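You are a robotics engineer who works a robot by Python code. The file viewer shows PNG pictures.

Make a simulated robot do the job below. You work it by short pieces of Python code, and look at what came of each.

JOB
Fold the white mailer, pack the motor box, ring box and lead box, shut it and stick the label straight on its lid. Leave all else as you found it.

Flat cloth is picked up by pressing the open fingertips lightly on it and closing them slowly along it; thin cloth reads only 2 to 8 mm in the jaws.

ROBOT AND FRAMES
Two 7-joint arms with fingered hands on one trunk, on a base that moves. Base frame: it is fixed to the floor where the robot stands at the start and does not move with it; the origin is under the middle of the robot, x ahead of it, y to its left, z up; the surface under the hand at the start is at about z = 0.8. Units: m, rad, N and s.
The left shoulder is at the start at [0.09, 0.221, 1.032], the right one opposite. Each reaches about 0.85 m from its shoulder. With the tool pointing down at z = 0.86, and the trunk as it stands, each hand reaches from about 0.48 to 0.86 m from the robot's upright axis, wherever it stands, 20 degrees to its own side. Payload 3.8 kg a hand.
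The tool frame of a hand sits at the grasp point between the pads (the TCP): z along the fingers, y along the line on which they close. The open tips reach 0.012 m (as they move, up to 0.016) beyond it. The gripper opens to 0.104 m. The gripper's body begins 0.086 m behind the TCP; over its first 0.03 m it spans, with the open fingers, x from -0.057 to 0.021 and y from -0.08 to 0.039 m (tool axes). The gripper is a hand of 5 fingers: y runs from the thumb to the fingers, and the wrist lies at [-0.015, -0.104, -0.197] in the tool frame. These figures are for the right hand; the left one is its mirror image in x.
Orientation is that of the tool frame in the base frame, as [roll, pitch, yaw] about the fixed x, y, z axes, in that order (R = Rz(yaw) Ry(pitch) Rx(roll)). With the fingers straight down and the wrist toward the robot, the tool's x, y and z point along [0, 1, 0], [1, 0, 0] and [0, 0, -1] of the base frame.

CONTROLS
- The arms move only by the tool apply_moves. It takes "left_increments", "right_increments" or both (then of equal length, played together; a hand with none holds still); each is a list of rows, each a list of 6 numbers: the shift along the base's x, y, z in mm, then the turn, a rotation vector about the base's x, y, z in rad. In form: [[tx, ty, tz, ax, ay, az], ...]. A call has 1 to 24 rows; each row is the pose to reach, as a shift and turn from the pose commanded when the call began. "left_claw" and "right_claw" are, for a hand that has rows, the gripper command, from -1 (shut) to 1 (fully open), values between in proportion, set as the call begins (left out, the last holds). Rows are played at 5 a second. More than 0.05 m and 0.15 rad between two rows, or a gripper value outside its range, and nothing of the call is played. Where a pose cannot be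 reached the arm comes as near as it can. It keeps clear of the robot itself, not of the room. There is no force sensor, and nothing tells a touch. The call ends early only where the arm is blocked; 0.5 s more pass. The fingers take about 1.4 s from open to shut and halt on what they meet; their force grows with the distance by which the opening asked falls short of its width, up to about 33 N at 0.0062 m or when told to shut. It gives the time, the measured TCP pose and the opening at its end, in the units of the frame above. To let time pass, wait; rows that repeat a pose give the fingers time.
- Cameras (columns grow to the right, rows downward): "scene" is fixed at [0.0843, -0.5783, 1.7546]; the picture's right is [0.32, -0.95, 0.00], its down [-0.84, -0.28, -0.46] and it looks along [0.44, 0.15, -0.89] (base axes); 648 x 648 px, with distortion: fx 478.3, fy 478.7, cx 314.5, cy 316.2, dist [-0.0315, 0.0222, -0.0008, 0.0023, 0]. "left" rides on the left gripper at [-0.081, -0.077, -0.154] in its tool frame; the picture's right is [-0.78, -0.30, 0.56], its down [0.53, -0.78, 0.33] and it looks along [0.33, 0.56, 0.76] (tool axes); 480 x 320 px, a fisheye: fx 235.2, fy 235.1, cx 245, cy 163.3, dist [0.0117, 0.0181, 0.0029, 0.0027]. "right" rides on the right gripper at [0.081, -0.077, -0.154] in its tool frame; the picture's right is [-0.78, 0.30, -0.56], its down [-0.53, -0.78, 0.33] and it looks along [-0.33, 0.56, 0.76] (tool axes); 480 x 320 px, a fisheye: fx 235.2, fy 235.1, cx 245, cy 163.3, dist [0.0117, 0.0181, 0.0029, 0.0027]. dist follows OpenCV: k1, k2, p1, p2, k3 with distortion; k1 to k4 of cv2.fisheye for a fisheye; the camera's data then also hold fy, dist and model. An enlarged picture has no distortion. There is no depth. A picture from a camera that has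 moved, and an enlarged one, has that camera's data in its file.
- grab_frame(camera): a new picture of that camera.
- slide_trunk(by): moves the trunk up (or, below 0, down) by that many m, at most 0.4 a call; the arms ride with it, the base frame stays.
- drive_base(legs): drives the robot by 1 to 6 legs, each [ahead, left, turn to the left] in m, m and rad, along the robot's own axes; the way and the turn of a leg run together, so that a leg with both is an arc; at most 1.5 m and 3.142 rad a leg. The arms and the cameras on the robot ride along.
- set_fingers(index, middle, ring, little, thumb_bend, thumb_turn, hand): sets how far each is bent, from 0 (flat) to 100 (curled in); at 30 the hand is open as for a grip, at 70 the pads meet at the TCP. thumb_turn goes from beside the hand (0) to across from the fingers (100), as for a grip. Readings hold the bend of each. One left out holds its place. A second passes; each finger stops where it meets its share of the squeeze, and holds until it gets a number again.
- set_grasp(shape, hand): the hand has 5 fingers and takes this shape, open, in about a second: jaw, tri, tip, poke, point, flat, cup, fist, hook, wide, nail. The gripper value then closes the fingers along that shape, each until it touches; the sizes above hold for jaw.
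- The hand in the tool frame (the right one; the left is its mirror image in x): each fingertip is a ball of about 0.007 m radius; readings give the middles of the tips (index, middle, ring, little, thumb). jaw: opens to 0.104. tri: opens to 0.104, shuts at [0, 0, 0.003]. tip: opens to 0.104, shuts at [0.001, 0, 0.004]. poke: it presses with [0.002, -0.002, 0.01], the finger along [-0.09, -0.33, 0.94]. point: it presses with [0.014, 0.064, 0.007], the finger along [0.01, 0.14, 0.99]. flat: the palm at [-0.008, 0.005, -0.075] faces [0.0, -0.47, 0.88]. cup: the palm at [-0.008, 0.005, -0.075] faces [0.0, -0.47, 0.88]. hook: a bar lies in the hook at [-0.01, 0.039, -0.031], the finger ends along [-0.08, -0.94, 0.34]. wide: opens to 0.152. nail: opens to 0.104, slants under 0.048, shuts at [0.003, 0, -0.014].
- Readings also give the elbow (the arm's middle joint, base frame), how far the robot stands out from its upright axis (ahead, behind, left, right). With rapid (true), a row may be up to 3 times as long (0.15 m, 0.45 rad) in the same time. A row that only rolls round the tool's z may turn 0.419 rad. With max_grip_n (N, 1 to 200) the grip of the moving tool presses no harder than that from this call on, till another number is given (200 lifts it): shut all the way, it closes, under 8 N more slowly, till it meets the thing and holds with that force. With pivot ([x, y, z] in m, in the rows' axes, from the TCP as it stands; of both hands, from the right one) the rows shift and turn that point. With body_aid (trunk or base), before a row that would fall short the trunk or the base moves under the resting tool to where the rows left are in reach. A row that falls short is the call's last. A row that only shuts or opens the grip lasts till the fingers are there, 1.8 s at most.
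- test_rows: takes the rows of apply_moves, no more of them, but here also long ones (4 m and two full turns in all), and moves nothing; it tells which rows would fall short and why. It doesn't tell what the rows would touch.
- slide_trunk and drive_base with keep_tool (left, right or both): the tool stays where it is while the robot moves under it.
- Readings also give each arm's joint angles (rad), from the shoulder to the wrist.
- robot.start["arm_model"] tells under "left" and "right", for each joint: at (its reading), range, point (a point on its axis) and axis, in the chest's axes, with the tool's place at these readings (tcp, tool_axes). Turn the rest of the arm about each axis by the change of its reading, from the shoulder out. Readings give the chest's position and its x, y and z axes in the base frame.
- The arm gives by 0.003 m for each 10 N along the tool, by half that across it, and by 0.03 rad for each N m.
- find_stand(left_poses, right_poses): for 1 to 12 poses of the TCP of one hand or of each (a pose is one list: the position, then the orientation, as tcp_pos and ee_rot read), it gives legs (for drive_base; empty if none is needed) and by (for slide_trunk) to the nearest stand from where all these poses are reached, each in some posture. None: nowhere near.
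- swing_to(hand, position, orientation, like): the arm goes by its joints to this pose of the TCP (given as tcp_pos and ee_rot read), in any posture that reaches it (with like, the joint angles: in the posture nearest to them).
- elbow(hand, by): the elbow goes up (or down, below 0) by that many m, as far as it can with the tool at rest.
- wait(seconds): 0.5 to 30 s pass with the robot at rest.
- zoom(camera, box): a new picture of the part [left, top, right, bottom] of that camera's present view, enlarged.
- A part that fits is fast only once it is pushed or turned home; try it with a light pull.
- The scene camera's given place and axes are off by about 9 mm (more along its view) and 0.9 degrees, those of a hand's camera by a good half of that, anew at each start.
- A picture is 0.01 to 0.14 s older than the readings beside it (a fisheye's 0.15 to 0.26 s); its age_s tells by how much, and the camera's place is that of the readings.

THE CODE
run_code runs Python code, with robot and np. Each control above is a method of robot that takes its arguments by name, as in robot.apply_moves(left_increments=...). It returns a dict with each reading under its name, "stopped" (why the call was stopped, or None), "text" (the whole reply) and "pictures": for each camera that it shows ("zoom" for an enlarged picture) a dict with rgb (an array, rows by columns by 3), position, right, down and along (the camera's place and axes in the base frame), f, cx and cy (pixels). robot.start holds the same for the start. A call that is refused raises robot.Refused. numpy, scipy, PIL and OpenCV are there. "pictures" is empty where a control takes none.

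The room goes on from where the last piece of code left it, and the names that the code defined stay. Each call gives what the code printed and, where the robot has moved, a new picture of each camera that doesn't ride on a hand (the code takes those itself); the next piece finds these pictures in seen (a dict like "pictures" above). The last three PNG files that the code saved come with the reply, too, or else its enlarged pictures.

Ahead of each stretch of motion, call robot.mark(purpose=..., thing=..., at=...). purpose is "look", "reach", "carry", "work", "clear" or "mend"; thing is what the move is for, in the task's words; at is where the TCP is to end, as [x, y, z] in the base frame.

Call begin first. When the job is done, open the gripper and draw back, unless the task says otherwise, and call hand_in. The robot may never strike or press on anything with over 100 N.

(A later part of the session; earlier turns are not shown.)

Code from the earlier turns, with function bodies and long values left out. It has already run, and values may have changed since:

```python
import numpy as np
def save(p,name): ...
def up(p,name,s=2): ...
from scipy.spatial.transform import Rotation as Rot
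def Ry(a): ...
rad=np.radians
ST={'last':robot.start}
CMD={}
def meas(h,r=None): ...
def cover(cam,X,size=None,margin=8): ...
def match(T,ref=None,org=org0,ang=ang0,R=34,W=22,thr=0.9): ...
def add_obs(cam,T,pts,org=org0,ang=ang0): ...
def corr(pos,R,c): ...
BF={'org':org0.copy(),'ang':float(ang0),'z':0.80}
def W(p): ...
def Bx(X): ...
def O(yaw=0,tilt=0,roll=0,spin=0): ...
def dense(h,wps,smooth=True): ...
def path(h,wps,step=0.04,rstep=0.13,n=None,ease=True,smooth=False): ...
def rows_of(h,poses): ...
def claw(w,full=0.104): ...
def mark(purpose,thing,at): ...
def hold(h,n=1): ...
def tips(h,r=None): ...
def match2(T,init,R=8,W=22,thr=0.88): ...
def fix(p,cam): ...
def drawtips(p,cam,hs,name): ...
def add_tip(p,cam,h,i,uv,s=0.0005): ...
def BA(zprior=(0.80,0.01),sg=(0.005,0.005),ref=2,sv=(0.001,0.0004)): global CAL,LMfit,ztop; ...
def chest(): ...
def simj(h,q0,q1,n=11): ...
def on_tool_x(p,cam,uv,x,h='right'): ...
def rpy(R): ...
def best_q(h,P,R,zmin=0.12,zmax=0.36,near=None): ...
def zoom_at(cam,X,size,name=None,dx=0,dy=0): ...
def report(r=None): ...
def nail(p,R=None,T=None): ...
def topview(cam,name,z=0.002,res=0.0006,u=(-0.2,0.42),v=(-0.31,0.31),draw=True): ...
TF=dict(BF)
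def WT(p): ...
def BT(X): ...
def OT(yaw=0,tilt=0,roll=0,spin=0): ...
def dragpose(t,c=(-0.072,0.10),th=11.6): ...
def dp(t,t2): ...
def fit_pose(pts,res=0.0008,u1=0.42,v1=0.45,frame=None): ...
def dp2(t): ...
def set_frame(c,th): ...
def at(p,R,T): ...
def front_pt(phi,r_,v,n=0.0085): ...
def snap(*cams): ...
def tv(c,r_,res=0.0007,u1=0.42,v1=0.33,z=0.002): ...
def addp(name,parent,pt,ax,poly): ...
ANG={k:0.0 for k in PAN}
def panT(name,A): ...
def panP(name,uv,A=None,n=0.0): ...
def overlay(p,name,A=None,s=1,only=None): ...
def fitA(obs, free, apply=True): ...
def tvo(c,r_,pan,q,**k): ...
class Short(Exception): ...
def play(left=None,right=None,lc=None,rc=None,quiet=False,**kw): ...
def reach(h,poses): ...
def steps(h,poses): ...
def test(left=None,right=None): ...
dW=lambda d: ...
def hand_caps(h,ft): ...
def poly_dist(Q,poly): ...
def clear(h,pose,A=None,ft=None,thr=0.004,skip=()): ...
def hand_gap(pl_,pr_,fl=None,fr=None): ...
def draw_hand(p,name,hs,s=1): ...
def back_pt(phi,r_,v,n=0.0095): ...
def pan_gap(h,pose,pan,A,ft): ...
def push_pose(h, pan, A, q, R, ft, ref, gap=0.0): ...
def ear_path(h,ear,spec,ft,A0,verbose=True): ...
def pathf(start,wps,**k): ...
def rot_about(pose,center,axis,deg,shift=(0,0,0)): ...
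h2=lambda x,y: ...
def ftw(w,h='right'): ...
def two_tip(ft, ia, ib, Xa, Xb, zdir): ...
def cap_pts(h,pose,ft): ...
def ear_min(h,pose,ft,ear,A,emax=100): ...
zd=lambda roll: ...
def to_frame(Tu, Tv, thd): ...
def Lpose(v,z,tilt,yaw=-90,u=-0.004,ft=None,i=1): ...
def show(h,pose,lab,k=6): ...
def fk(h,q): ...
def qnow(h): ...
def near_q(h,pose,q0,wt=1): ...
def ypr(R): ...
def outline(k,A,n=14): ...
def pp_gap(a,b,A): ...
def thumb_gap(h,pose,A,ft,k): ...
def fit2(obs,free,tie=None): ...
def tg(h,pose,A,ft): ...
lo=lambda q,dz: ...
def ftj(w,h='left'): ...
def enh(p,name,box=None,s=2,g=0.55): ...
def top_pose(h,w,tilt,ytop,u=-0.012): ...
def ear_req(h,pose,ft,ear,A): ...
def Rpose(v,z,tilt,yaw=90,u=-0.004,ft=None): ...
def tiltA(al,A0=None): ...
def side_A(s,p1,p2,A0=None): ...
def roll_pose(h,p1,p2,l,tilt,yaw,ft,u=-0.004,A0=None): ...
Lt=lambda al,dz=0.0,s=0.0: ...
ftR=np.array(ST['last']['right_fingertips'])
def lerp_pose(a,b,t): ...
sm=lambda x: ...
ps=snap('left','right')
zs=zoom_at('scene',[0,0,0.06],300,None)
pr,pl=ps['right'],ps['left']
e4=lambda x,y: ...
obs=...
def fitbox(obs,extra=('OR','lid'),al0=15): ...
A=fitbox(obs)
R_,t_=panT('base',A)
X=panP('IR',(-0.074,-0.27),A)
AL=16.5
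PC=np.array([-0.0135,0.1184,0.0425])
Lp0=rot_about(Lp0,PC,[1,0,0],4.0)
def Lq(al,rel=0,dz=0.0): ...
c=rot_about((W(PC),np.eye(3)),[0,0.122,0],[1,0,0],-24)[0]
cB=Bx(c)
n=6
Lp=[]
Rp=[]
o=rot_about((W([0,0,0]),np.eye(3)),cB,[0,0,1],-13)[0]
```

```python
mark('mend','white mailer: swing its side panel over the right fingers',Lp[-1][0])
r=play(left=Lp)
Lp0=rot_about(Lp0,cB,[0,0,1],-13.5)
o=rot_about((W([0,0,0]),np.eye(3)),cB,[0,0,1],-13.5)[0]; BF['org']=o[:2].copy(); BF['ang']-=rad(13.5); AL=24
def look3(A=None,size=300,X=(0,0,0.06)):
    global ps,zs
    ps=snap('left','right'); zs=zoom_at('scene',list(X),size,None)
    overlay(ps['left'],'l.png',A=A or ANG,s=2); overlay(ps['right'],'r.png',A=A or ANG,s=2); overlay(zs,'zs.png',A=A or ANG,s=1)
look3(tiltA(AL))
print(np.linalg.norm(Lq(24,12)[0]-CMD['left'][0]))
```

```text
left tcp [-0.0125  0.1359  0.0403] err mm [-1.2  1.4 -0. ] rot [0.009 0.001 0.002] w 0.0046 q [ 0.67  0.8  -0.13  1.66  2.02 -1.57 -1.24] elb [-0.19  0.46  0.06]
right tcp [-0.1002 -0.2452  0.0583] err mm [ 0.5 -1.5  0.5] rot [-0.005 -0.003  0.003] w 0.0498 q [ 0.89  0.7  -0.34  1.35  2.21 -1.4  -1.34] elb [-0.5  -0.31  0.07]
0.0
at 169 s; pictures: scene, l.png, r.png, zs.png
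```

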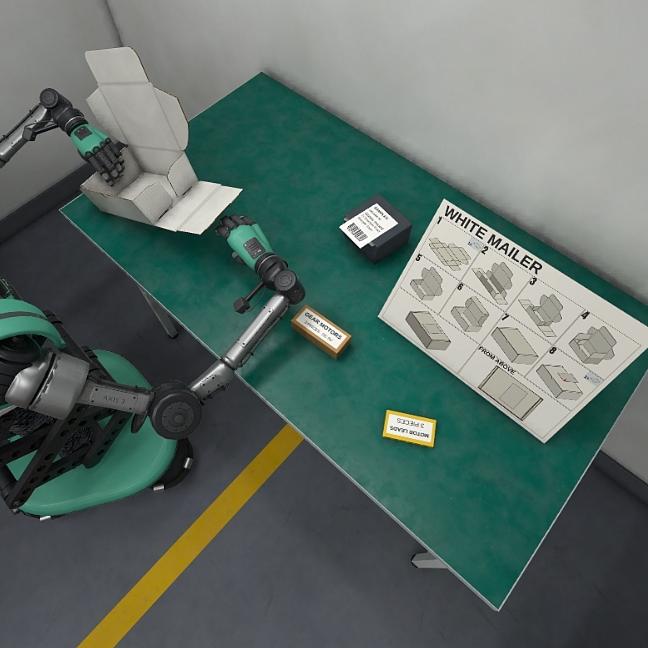

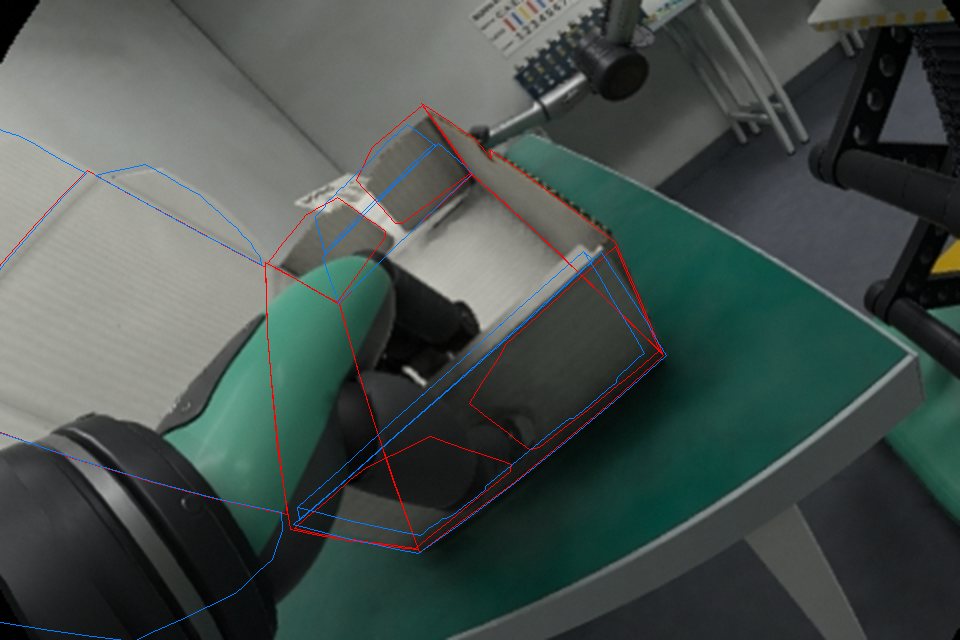

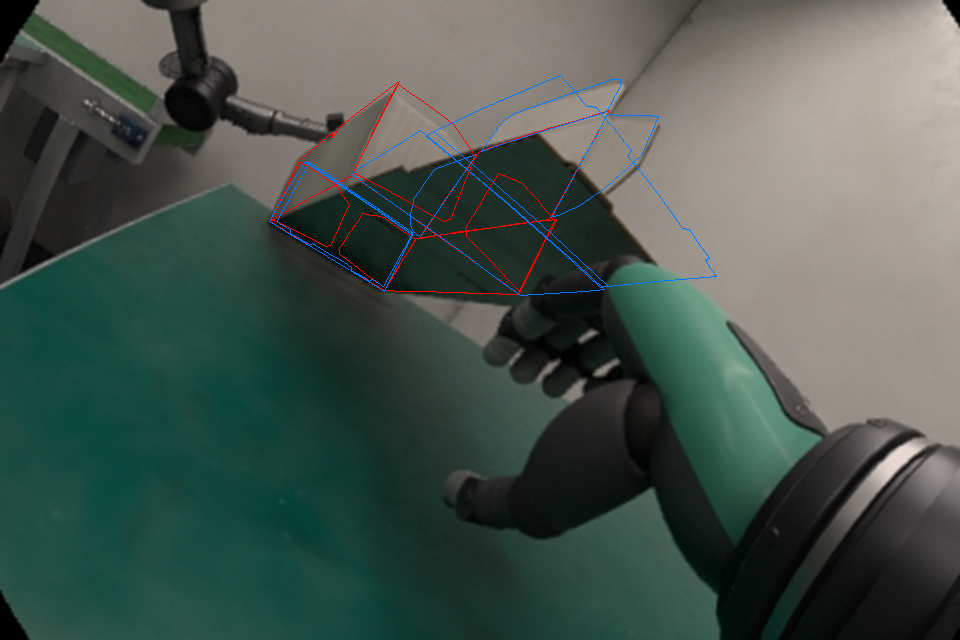

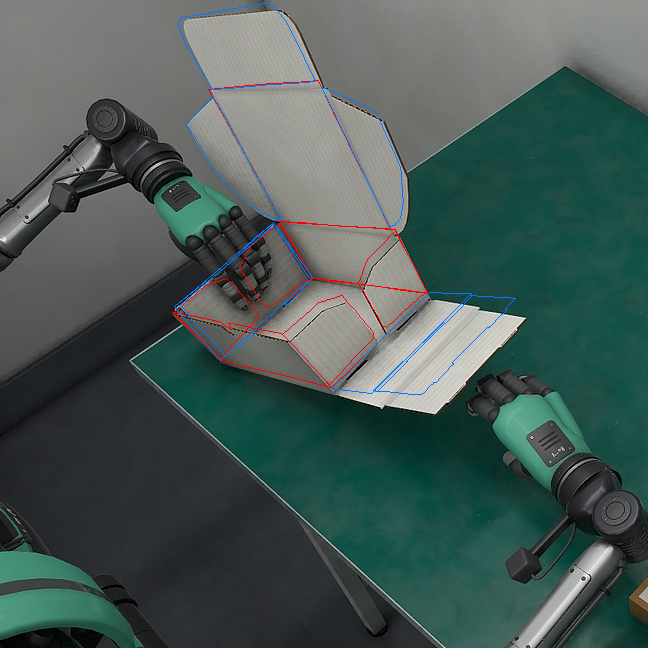

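```python
pr,pl=ps['right'],ps['left']
obs=[(pr,h2(272,222),'base',(-0.081,0.122)),(pr,h2(397,93),'F',(-0.158,-0.119)),(pr,h2(537,134),'IR',(-0.074,-0.284)),(pr,h2(659,124),'DR',(0.2825,-0.1797)),(pr,h2(403,165),'OR',(-0.081,-0.2005)),
(pl,h2(663,356),'base',(-0.081,0.122)),(pl,h2(428,117),'F',(-0.158,-0.119)),(pl,h2(268,268),'B',(0.158,-0.119)),
(zs,(223,362),'base',(-0.081,0.122)),(zs,(173,315),'F',(-0.158,0.119)),(zs,(399,235),'B',(0.158,-0.119)),(zs,(336,394),'base',(-0.081,-0.1205)),(zs,(384,408),'OR',(-0.081,-0.2005)),(zs,(435,414),'IR',(-0.074,-0.284)),(zs,(526,318),'IR',(0.074,-0.284)),(zs,(292,341),'F',(-0.158,-0.119))]
A=fitbox(obs,al0=23)
print(clear('right',meas('right'),A,ftR,0.04))
R_,t_=panT('base',A); print('L tips in box',((tips('left')-t_)@R_).round(4)); print('R tips in box',((tips('right')-t_)@R_).round(4))
overlay(ps['left'],'l.png',A=A,s=2); overlay(ps['right'],'r.png',A=A,s=2); overlay(zs,'zs.png',A=A,s=1)
```

```text
{'du': 1.9, 'dv': 10.2, 'dz': 44.4, 'th': 0.5, 'rx': -21.9, 'ry': -0.7, 'OR': 0.9, 'lid': -2.1} res mm [3.6 2.1 0.3 2.6 0.9 3.6 2.8 3.5 2.7 2.8 1.1 1.7 2.9 2.7 2.3 2.5]
left foot [-0.0786  0.1231 -0.0011] [0.0814 0.1246 0.0009] right edge [-0.0777 -0.1019  0.0892] [ 0.0823 -0.1005  0.0912]
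IR:m1+13 table:t3+25
L tips in box [[-0.0216  0.109   0.0419]
 [-0.0043  0.1079  0.0409]
 [ 0.0124  0.1073  0.0436]
 [ 0.0271  0.1057  0.0535]
 [-0.0136  0.1253  0.041 ]]
R tips in box [[-0.0112 -0.2353 -0.0575]
 [ 0.005  -0.2398 -0.0596]
 [ 0.0198 -0.248  -0.0595]
 [ 0.032  -0.2618 -0.0546]
 [-0.0193 -0.2598 -0.117 ]]
at 169 s; pictures: l.png, r.png, zs.png
```

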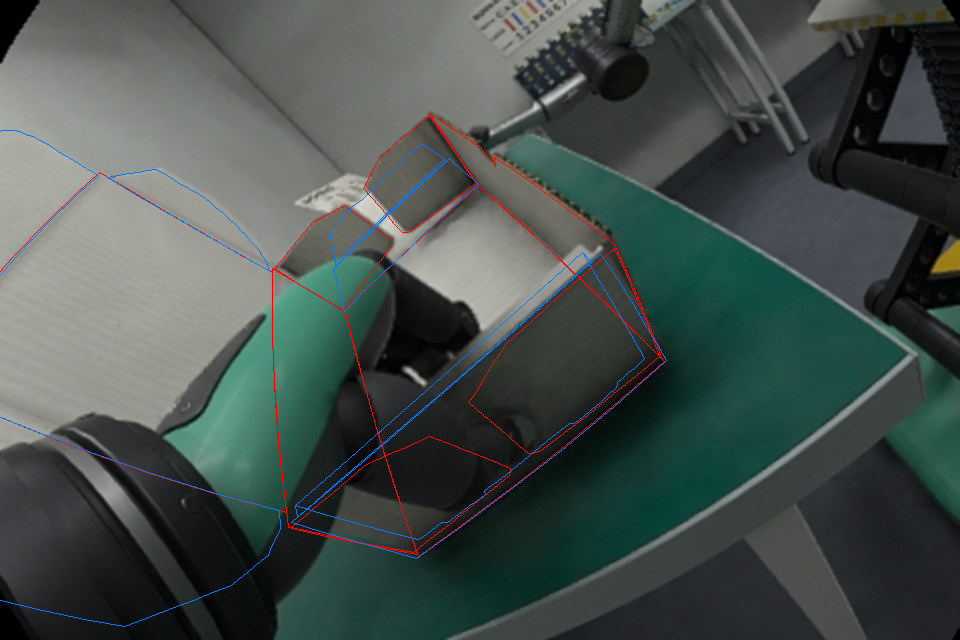

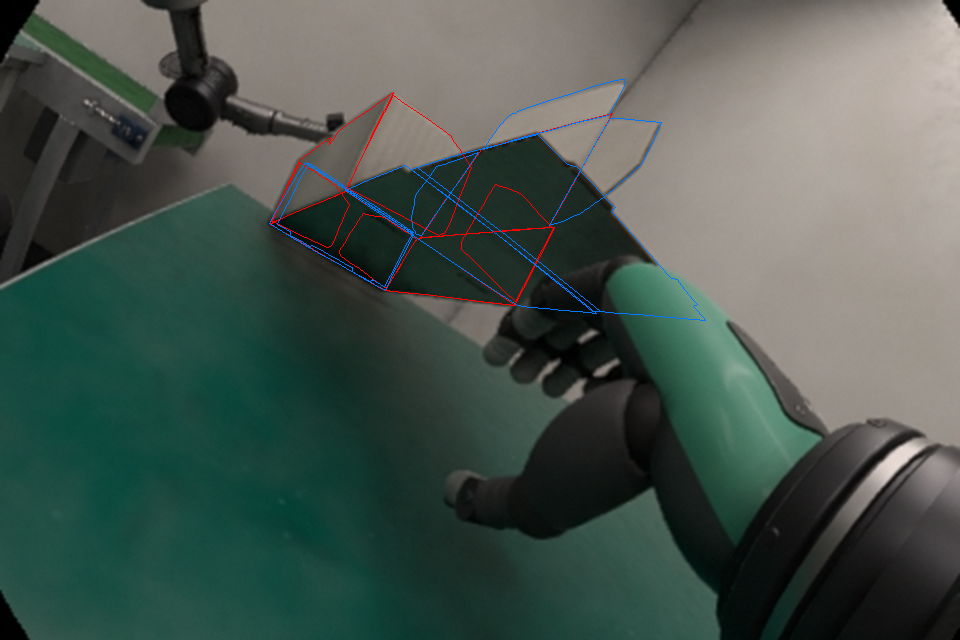

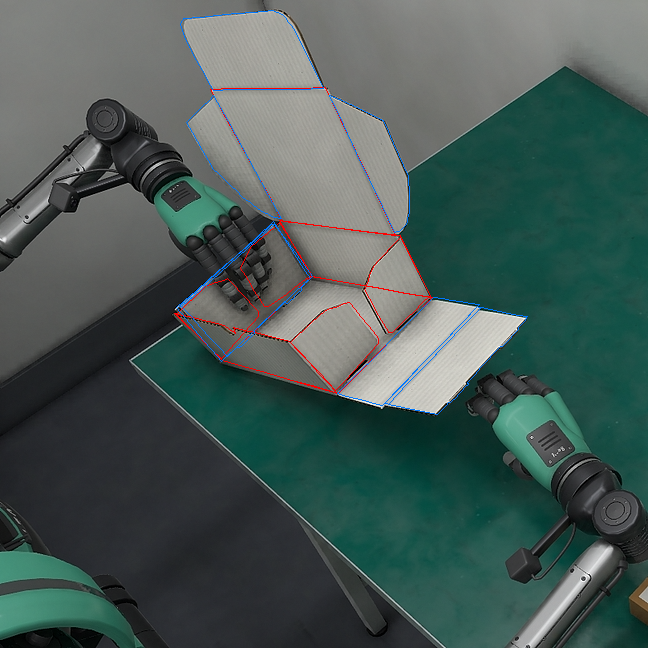

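```python
set_frame((0.0024,0.0019),rad(0.5)); AL=21.9; ANG['OR']=1
PC=np.array([-0.0176,0.1172,0.0415])
Lp0=rot_about(rot_about(CMD['left'],[0,0.122,0],[1,0,0],AL),PC,[1,0,0],14.1)
print(np.linalg.norm(Lq(AL,14.1)[0]-CMD['left'][0]))
for rel in (4,0,-4,-8): print(rel,clear('left',Lq(0,rel),ANG,None,0.01))
S=np.array([(19.0,2,0,.030,47,73, 7,-0.002),(15,14,4,.030,47,73,0,-0.004),(10,36,8,.028,47,75,-5,-0.004),(5,58,10,.033,47,79,-6,-0.004),(1,76,14,.039,48,84,-6,-0.004),(0,88,24,.043,52,88,-6,-0.004),(0,90,48,.043,52,90,-6,-0.004),(0,90,70,.042,41,90,-6,-0.004)])
def state(x):
    s=np.array([np.interp(x,np.arange(len(S)),S[:,j]) for j in range(8)])
    al,p1,p2,l,tilt,yaw,rel,dz=s
    pose,A,info=roll_pose('right',p1,p2,l,tilt,-yaw,ftR,u=0.0,A0=tiltA(al))
    return Lq(al,rel,dz),pose,A
xs=[0,0.5,1,1.33,1.67,2,2.33,2.67,3]
Lp=[lerp_pose(CMD['left'],state(0)[0],0.5)]+[state(x)[0] for x in xs]; Rp=[lerp_pose(CMD['right'],state(0)[1],0.5)]+[state(x)[1] for x in xs]
print(Bx(CMD['right'][0]),[Bx(p[0]).round(3).tolist() for p in Rp])
test(left=Lp,right=Rp)
mark('work','white mailer: raise the right side wall',Rp[-1][0])
r=play(left=Lp,right=Rp)
look3(state(3)[2])
```

```text
frame in T [-0.0193  0.1015  0.0007] 12.200000000000001
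0.0
4 FL:t3-4 BL:r3+5 OL:t3-5 SL:t2+2 IL:i3-3
0 FL:t3-4 BL:r3+5 OL:t3-5 SL:t2-1 IL:i3-4
-4 FL:t3-4 BL:r3+5 OL:t3-5 SL:t2-3 IL:i3-4
-8 FL:t2-6 BL:r3+4 OL:t2-6 SL:t2-6 IL:i3-4
[-0.0143 -0.2553  0.0577] [[-0.016, -0.255, 0.056], [-0.017, -0.254, 0.054], [-0.017, -0.256, 0.06], [-0.017, -0.256, 0.065], [-0.017, -0.253, 0.074], [-0.017, -0.246, 0.083], [-0.017, -0.237, 0.09], [-0.016, -0.229, 0.095], [-0.016, -0.221, 0.1], [-0.015, -0.211, 0.103]]
left d 0.447..0.458 step 0.002 0.096 every row is in reach
right d 0.511..0.520 step 0.011 0.024 every row is in reach
left tcp [-0.0115  0.12    0.0436] err mm [ 0.7 -0.7  5.6] rot [-0.007 -0.002  0.007] w 0.0049 q [ 1.09  0.78 -0.52  1.72  1.62 -1.78 -0.83] elb [-0.2   0.39  0.11]
right tcp [-0.013  -0.2113  0.1026] err mm [ 2.1 -0.5  0.1] rot [ 0.003 -0.007 -0.007] w 0.0497 q [ 1.    0.65 -0.4   1.39  2.2  -1.42 -1.24] elb [-0.36 -0.41  0.08]
at 172 s; pictures: scene, l.png, r.png, zs.png
```

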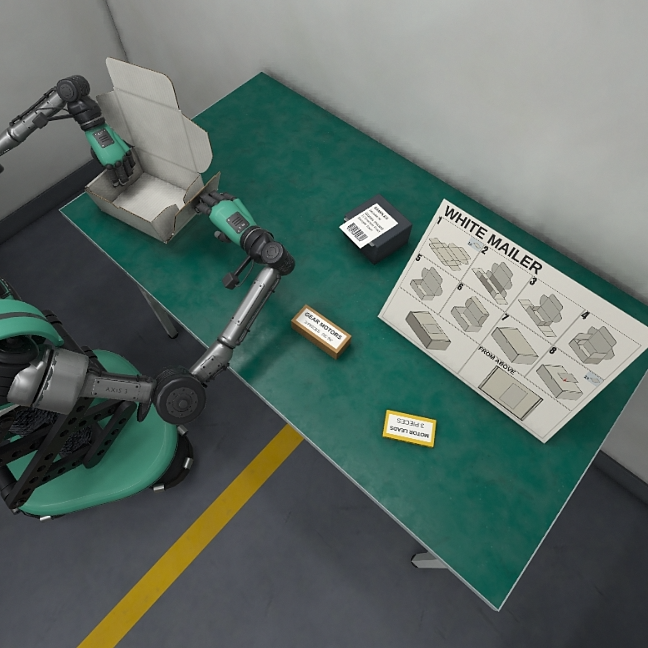

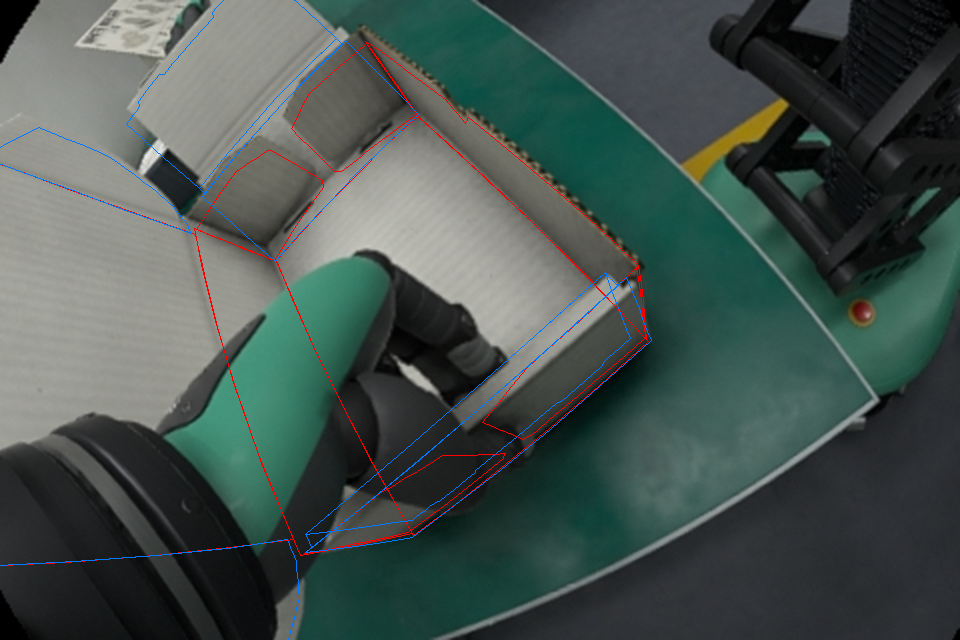

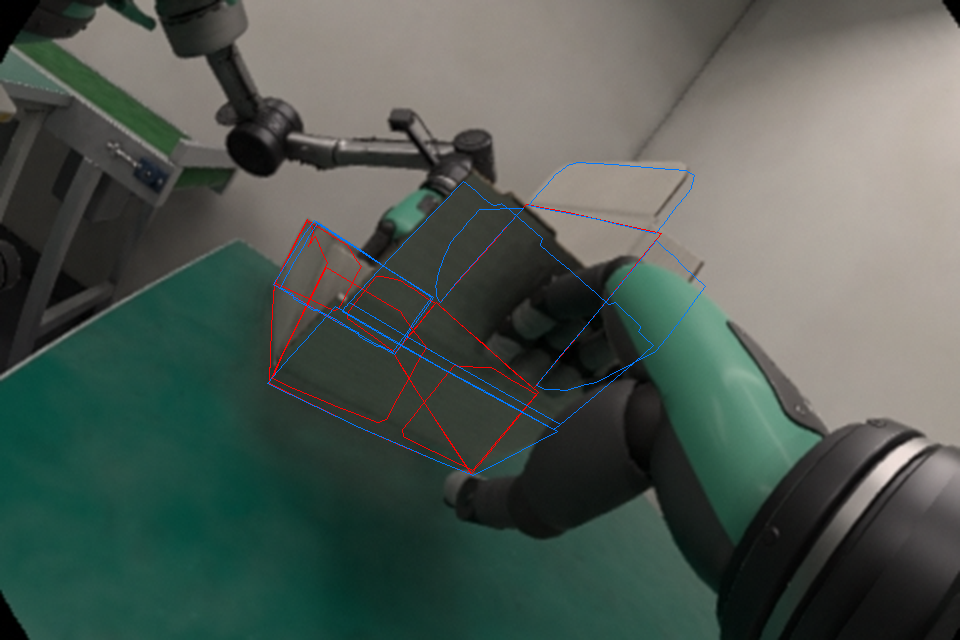

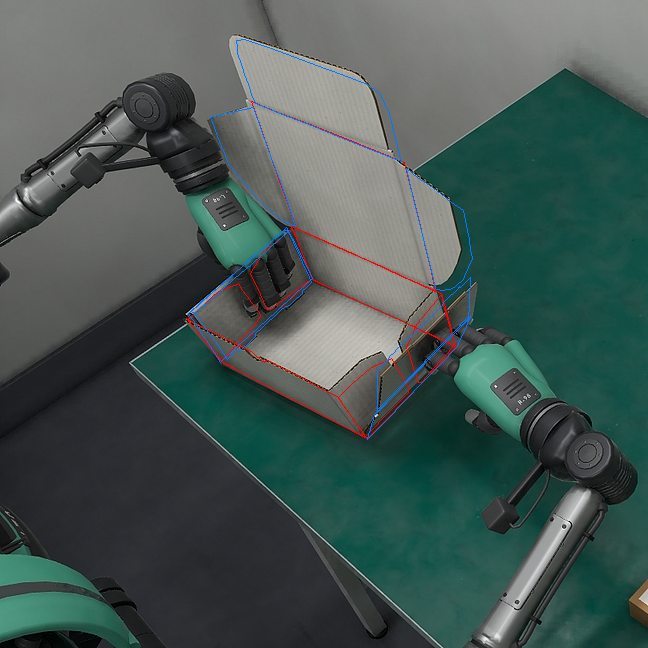

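```python
xs=[3.33,3.67,4,4.33,4.67,5,5.33,5.67,6]
Lp=[state(x)[0] for x in xs]; Rp=[state(x)[1] for x in xs]
for x in xs: print(x,clear('right',state(x)[1],state(x)[2],ftR,0.006))
test(left=Lp,right=Rp)
mark('work','white mailer: roll the right side wall over the ears',Rp[-1][0])
r=play(left=Lp,right=Rp)
look3(state(6)[2],size=220)
```

```text
3.33 IR:m2+0
3.67 IR:m2-0
4 IR:m2+0
4.33 IR:m2+0
4.67 IR:i3-0
5 IR:i3+0
5.33 IR:i3+0
5.67 IR:i3-0
6 FR:t3+1 OR:t3+4 IR:i3+0
left d 0.452..0.453 step 0.001 0.024 every row is in reach
right d 0.517..0.531 step 0.014 0.034 every row is in reach
left tcp [-0.0122  0.1173  0.0434] err mm [-0.  -0.1  5.7] rot [-0.002 -0.006  0.009] w 0.0038 q [ 1.18  0.79 -0.63  1.72  1.61 -1.79 -0.78] elb [-0.18  0.38  0.12]
right tcp [-0.0088 -0.1162  0.0987] err mm [ 1.8 -0.4  0.1] rot [ 0.006 -0.003 -0.004] w 0.0511 q [ 1.06  0.45 -0.51  1.31  2.22 -1.45 -1.28] elb [-0.32 -0.36  0.07]
at 175 s; pictures: scene, l.png, r.png, zs.png
```

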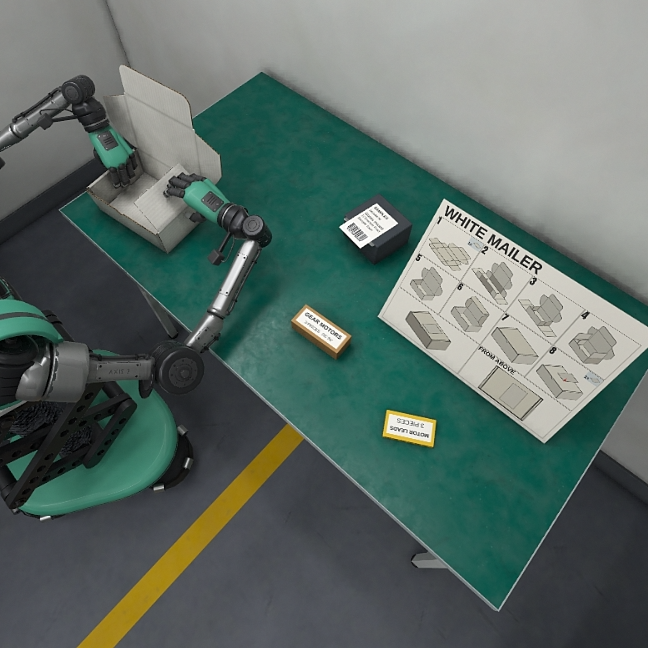

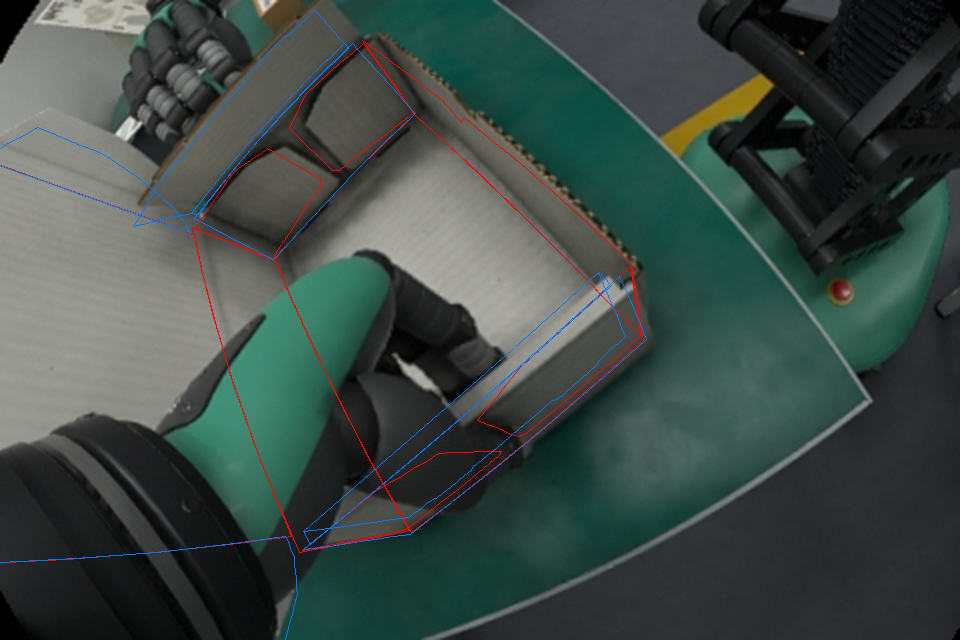

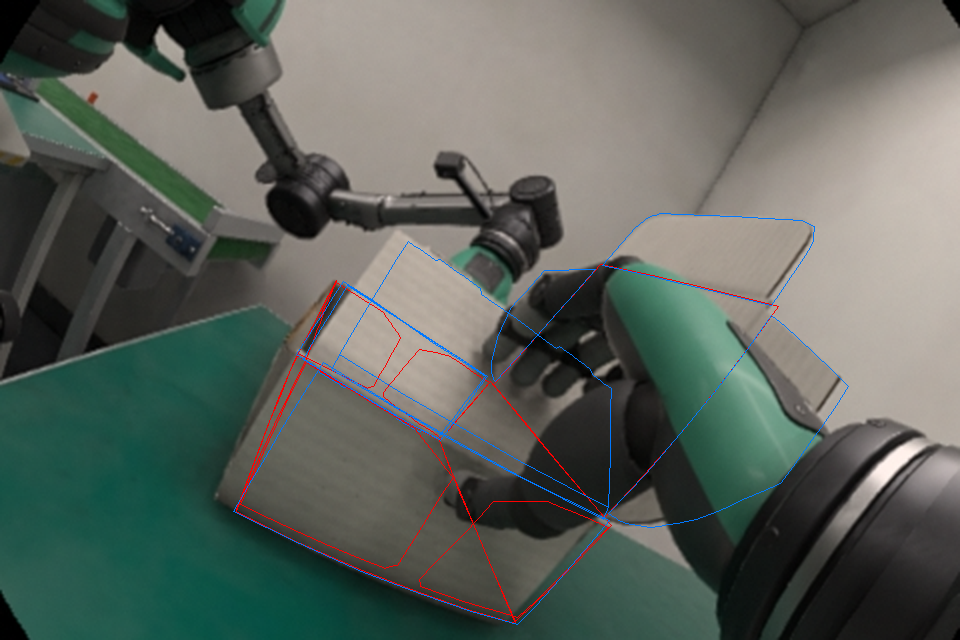

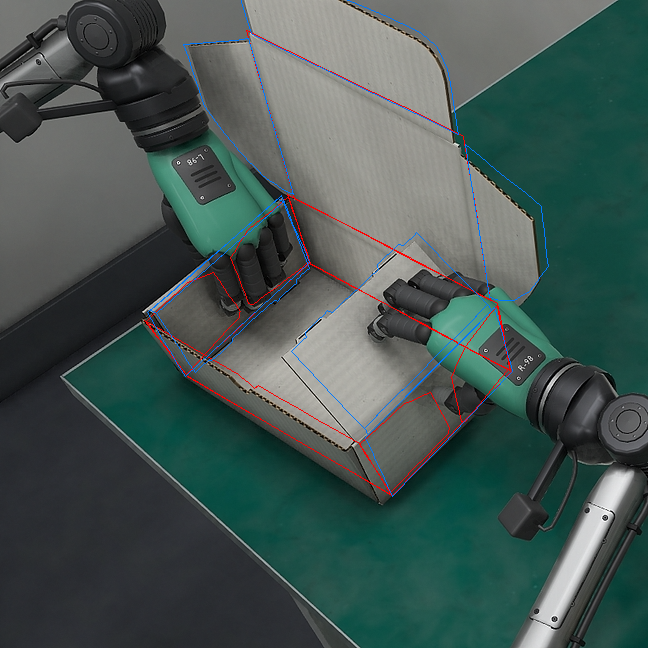

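```python
up(ps['left'],'l.png'); up(ps['right'],'r.png'); save(zs,'zs.png')
```

```text
at 175 s; pictures: l.png, r.png, zs.png
```

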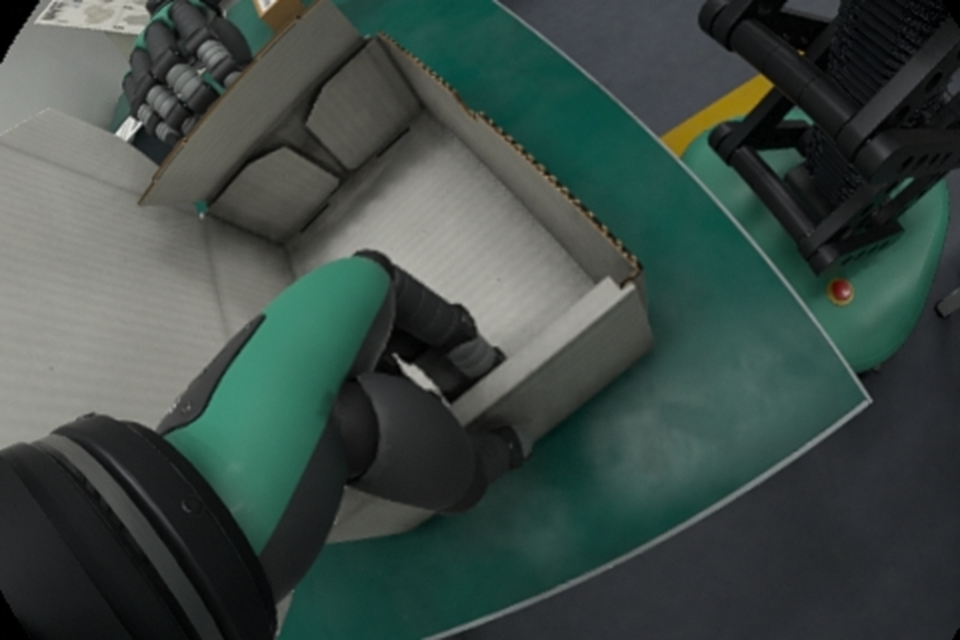

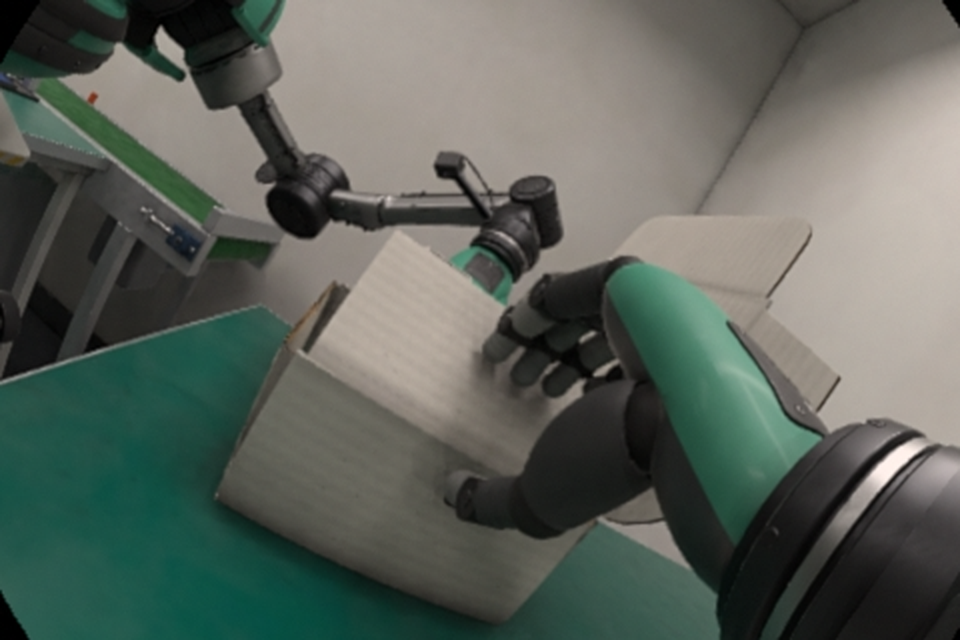

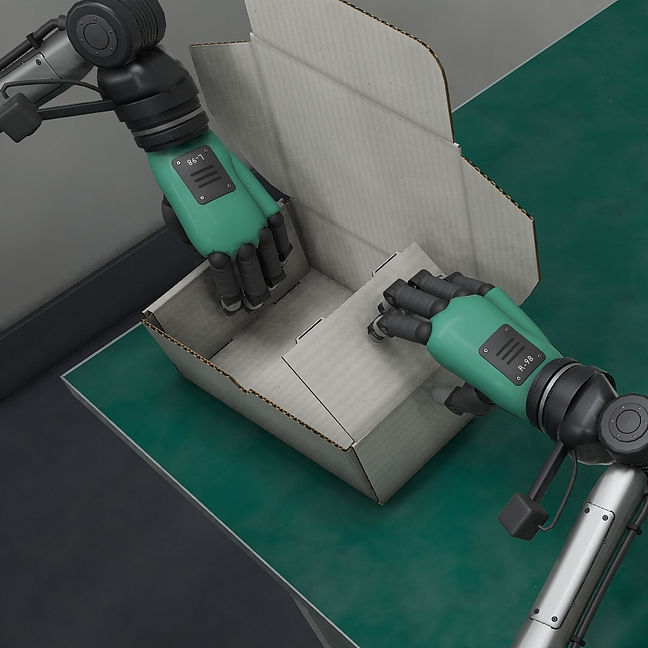

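```python
pr,pl=ps['right'],ps['left']
obs=[(pr,h2(216,496),'base',(-0.081,-0.122)),(pr,h2(505,622),'base',(0.081,-0.122)),(pr,h2(295,351),'OR',(-0.081,-0.2005)),(pr,h2(395,230),'IR',(-0.074,-0.284)),(pr,h2(598,522),'OR',(0.081,-0.2005)),(pr,h2(333,281),'F',(-0.158,0.119)),
(pl,h2(652,342),'base',(-0.081,0.122)),(pl,h2(380,34),'F',(-0.158,-0.119)),(pl,h2(139,205),'IR',(0.074,-0.284)),(pl,h2(285,244),'base',(0.079,-0.118)),(pl,h2(424,107),'base',(-0.079,-0.118)),
(zs,(184,377),'base',(-0.081,0.122)),(zs,(142,321),'F',(-0.158,0.119)),(zs,(381,505),'base',(-0.081,-0.122)),(zs,(353,446),'OR',(-0.081,-0.2005)),(zs,(282,358),'IR',(-0.074,-0.284)),(zs,(414,242),'IR',(0.074,-0.284))]
ANG.update(OR=90,SR=24,IR=24)
ANG.update(rx=0,dv=0,dz=0)
A=fit2(obs,['du','dv','dz','th','rx','ry','OR','SR','F'],tie=[('IR','SR')])
for k in ('rx','dv','dz'): ANG.pop(k)
R_,t_=panT('base',A); print('R tips in box',((tips('right')-t_)@R_).round(4)); print(clear('right',meas('right'),A,None,0.01))
overlay(ps['left'],'l.png',A=A,s=2); overlay(ps['right'],'r.png',A=A,s=2); overlay(zs,'zs.png',A=A,s=1)
```

```text
{'du': -6.2, 'dv': -0.9, 'dz': -1.2, 'th': -2.5, 'rx': -0.7, 'ry': -0.2, 'OR': 88.3, 'SR': 24.0, 'F': 84.9} res mm [1.8 2.4 1.9 0.9 1.5 1.  1.3 2.9 0.6 3.  3.1 0.9 0.7 0.9 1.1 0.1 0.6]
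R tips in box [[-0.0038 -0.0923  0.1227]
 [ 0.0123 -0.0949  0.1213]
 [ 0.0293 -0.0965  0.124 ]
 [ 0.0444 -0.1039  0.1329]
 [ 0.0032 -0.1342  0.0704]]
FR:t3+8 BR:t3+1 OR:t3+2 SR:t3+6 IR:i3-2
at 175 s; pictures: l.png, r.png, zs.png
```

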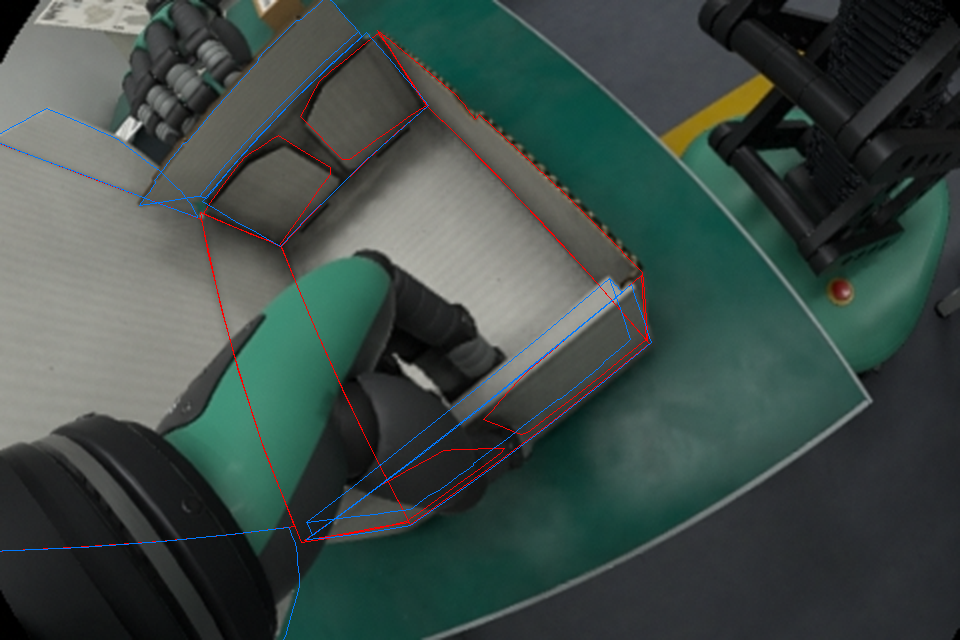

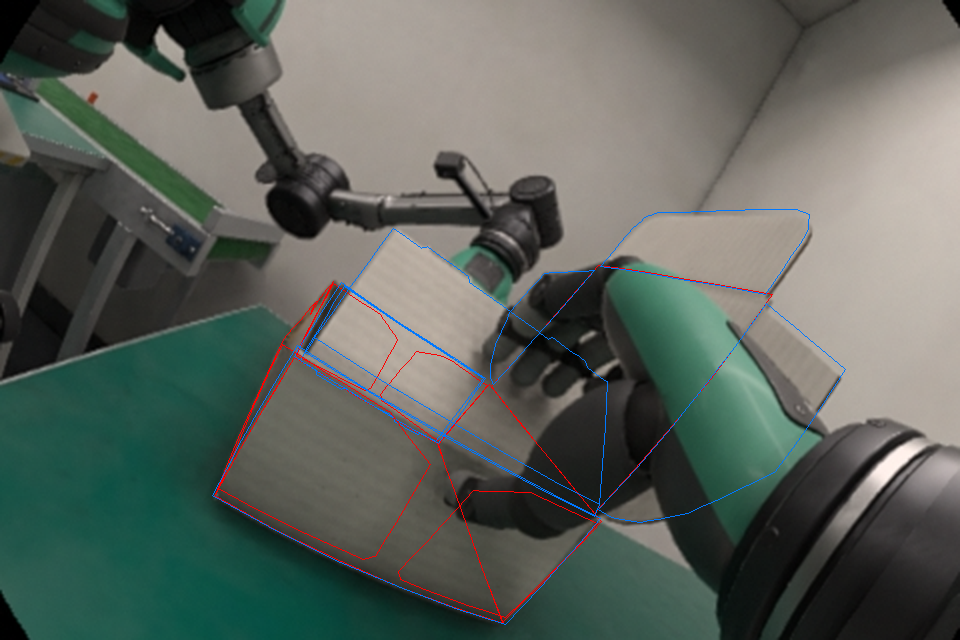

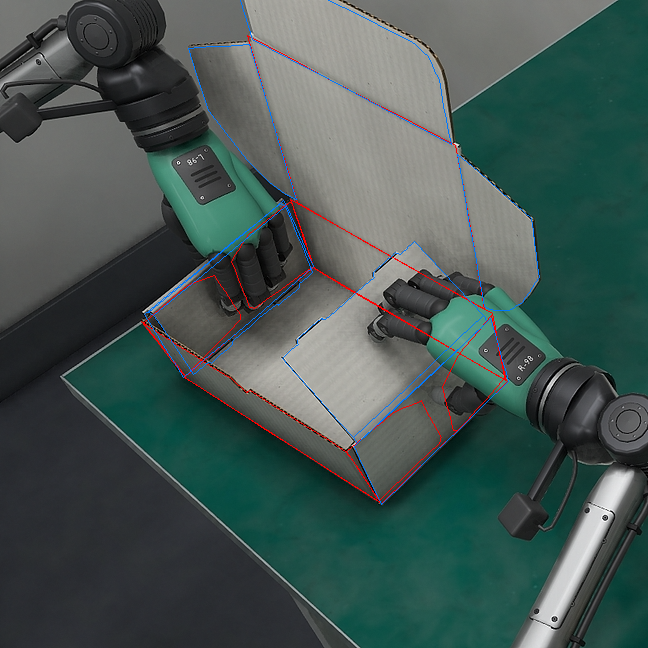

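```python
set_frame((-0.0062,-0.0009),rad(-2.5)); ANG.update(OR=90,SR=24,IR=24,FR=89,BR=89)
print(ftj(0.05,'right').round(4))
from scipy.optimize import brentq
def rp(p2,tilt,w,gap=0.0005,u=0.0,p1=90):
    ft=ftj(w,'right')
    def g(l):
        pose,A,info=roll_pose('right',p1,p2,l,tilt,-90,ft,u=u); X=Bx(pose[0]+pose[1]@ft[4]); return (-X[1]-0.007-0.1223)-gap
    try: l=brentq(g,0.02,0.07)
    except Exception: l=0.045
    pose,A,info=roll_pose('right',p1,p2,l,tilt,-90,ft,u=u); X=Bx(pose[0]+pose[1]@ft[4])
    print(p2,tilt,w,'l %.3f'%l,info,'tcp',Bx(pose[0]).round(4),'thumb',X.round(4),clear('right',pose,A,ft,0.004)); return pose,A
for p2,t,w in [(60,47,.048),(70,42,.046),(82,35,.044),(97,24,.044),(113,12,.044),(128,0,.044),(135,-4,.044),(140,-2,.036),(150,0,.028),(160,0,.021),(165,0,.018),(172,0,.013)]: rp(p2,t,w)
```

```text
frame in T [-0.0252  0.0993  0.0007] 9.700000000000001
[[ 0.0056  0.0309  0.0046]
 [-0.011   0.0325  0.0034]
 [-0.0263  0.0327 -0.0003]
 [-0.0421  0.0346 -0.0117]
 [-0.0001 -0.0324  0.0034]]
60 47 0.048 l 0.042 i3 l=0.041 tcp [-0.011  -0.1108  0.0952] thumb [-0.0109 -0.1298  0.0699] FR:t3+1 OR:t3-1 IR:i3+0
70 42 0.046 l 0.039 i3 l=0.038 tcp [-0.011  -0.1094  0.091 ] thumb [-0.0109 -0.1298  0.0681] FR:t3+1 OR:t3-0 IR:i3-0
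82 35 0.044 l 0.037 i3 l=0.036 tcp [-0.011  -0.1076  0.0868] thumb [-0.0109 -0.1298  0.0672] FR:t3+1 OR:t3-0 IR:i3-0
97 24 0.044 l 0.039 i3 l=0.039 tcp [-0.011  -0.1042  0.0816] thumb [-0.0109 -0.1298  0.0665] FR:t3+1 OR:t3-0 IR:i3+0
113 12 0.044 l 0.043 i3 l=0.042 tcp [-0.011  -0.1017  0.0743] thumb [-0.0109 -0.1298  0.0649] FR:t3+1 OR:t3-1 SR:t3+3 IR:i3+0
128 0 0.044 l 0.048 i3 l=0.048 tcp [-0.011  -0.1003  0.0656] thumb [-0.0109 -0.1298  0.0622] FR:t3+1 OR:t3-0 SR:t3+0 IR:i3+0
135 -4 0.044 l 0.052 i3 l=0.051 tcp [-0.011  -0.1002  0.0594] thumb [-0.0109 -0.1298  0.0581] FR:t3+0 OR:t2-3 SR:t2-3 IR:i3+0
140 -2 0.036 l 0.044 i3 l=0.044 tcp [-0.011  -0.1041  0.0602] thumb [-0.0109 -0.1298  0.0578] FR:t3+1 OR:t2-2 SR:t2-1 IR:i3-0
150 0 0.028 l 0.039 i3 l=0.039 tcp [-0.011  -0.1081  0.0574] thumb [-0.0109 -0.1298  0.0542] FR:t3+1 OR:t3-1 SR:t2+0 IR:i3-0
160 0 0.021 l 0.034 i3 l=0.035 tcp [-0.011  -0.1116  0.0564] thumb [-0.011  -0.1298  0.0533] FR:t3+1 OR:t3-1 SR:t2+1 IR:i3+0
165 0 0.018 l 0.033 i3 l=0.033 tcp [-0.011  -0.113   0.0556] thumb [-0.011  -0.1298  0.0524] FR:t3+1 OR:t3-1 SR:t2+2 IR:i3+0
172 0 0.013 l 0.025 i3 l=0.026 tcp [-0.011  -0.1155  0.061 ] thumb [-0.011  -0.1298  0.0579] FR:t3+1 OR:t3-0 SR:t2+2 IR:i3+0
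at 175 s; pictures: none, as the robot has not moved
```

```python
Rp=[rp(*s)[0] for s in [(58,48,.047),(68,43,.045),(78,37,.044),(88,30,.044),(98,24,.044),(108,17,.044),(118,11,.044),(128,6,.044),(135,4,.044),(139,4,.044)]]
test(right=Rp)
mark('work','white mailer: roll the right inner wall down',Rp[-1][0])
r=play(right=Rp,rc=claw(0.044,0.152))
look3(side_A('R',90,139),size=220)
```

```text
58 48 0.047 l 0.041 i3 l=0.040 tcp [-0.011  -0.1116  0.0961] thumb [-0.0109 -0.1298  0.0708] FR:t3+1 OR:t3-0 SR:t3+4 IR:i3-0
68 43 0.045 l 0.038 i3 l=0.037 tcp [-0.011  -0.1102  0.0918] thumb [-0.0109 -0.1298  0.0689] FR:t3+1 OR:t3-1 IR:i3+0
78 37 0.044 l 0.037 i3 l=0.036 tcp [-0.011  -0.1083  0.0885] thumb [-0.0109 -0.1298  0.0681] FR:t3+1 OR:t3-0 IR:i3-0
88 30 0.044 l 0.038 i3 l=0.037 tcp [-0.011  -0.106   0.0852] thumb [-0.0109 -0.1298  0.0675] FR:t3+1 OR:t3-0 IR:i3-0
98 24 0.044 l 0.039 i3 l=0.038 tcp [-0.011  -0.1042  0.0809] thumb [-0.0109 -0.1298  0.0658] FR:t3+1 OR:t3-1 IR:i3+0
108 17 0.044 l 0.041 i3 l=0.041 tcp [-0.011  -0.1026  0.0763] thumb [-0.0109 -0.1298  0.0645] FR:t3+1 OR:t3-0 IR:i3+0
118 11 0.044 l 0.044 i3 l=0.043 tcp [-0.011  -0.1015  0.0704] thumb [-0.0109 -0.1298  0.0615] FR:t3+1 OR:t3-1 SR:t3+3 IR:i3-0
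128 6 0.044 l 0.048 i3 l=0.047 tcp [-0.011  -0.1008  0.0628] thumb [-0.0109 -0.1298  0.0563] FR:t3+1 OR:t3-0 SR:t2+1 IR:i3+0
135 4 0.044 l 0.052 i3 l=0.052 tcp [-0.011  -0.1006  0.0554] thumb [-0.0109 -0.1298  0.05  ] FR:t3+1 OR:t3-0 SR:t2+0 IR:i3+0
139 4 0.044 l 0.055 i3 l=0.055 tcp [-0.011  -0.1006  0.0498] thumb [-0.0109 -0.1298  0.0444] FR:t3+1 OR:t3-0 SR:t2+1 IR:i3-0
right d 0.486..0.505 step 0.012 0.122 every row is in reach
left tcp [-0.0111  0.1196  0.0429] err mm [0.1 1.7 5.2] rot [ 0.    -0.006  0.009] w 0.0044 q [ 1.18  0.79 -0.64  1.72  1.6  -1.79 -0.78] elb [-0.19  0.37  0.12]
right tcp [-0.0107 -0.0989  0.0496] err mm [ 0.3  1.7 -0.2] rot [ 0.007 -0.003 -0.   ] w 0.0438 q [ 1.37  0.51 -0.9   1.55  1.67 -1.48 -0.85] elb [-0.26 -0.38  0.13]
at 177 s; pictures: scene, l.png, r.png, zs.png
```

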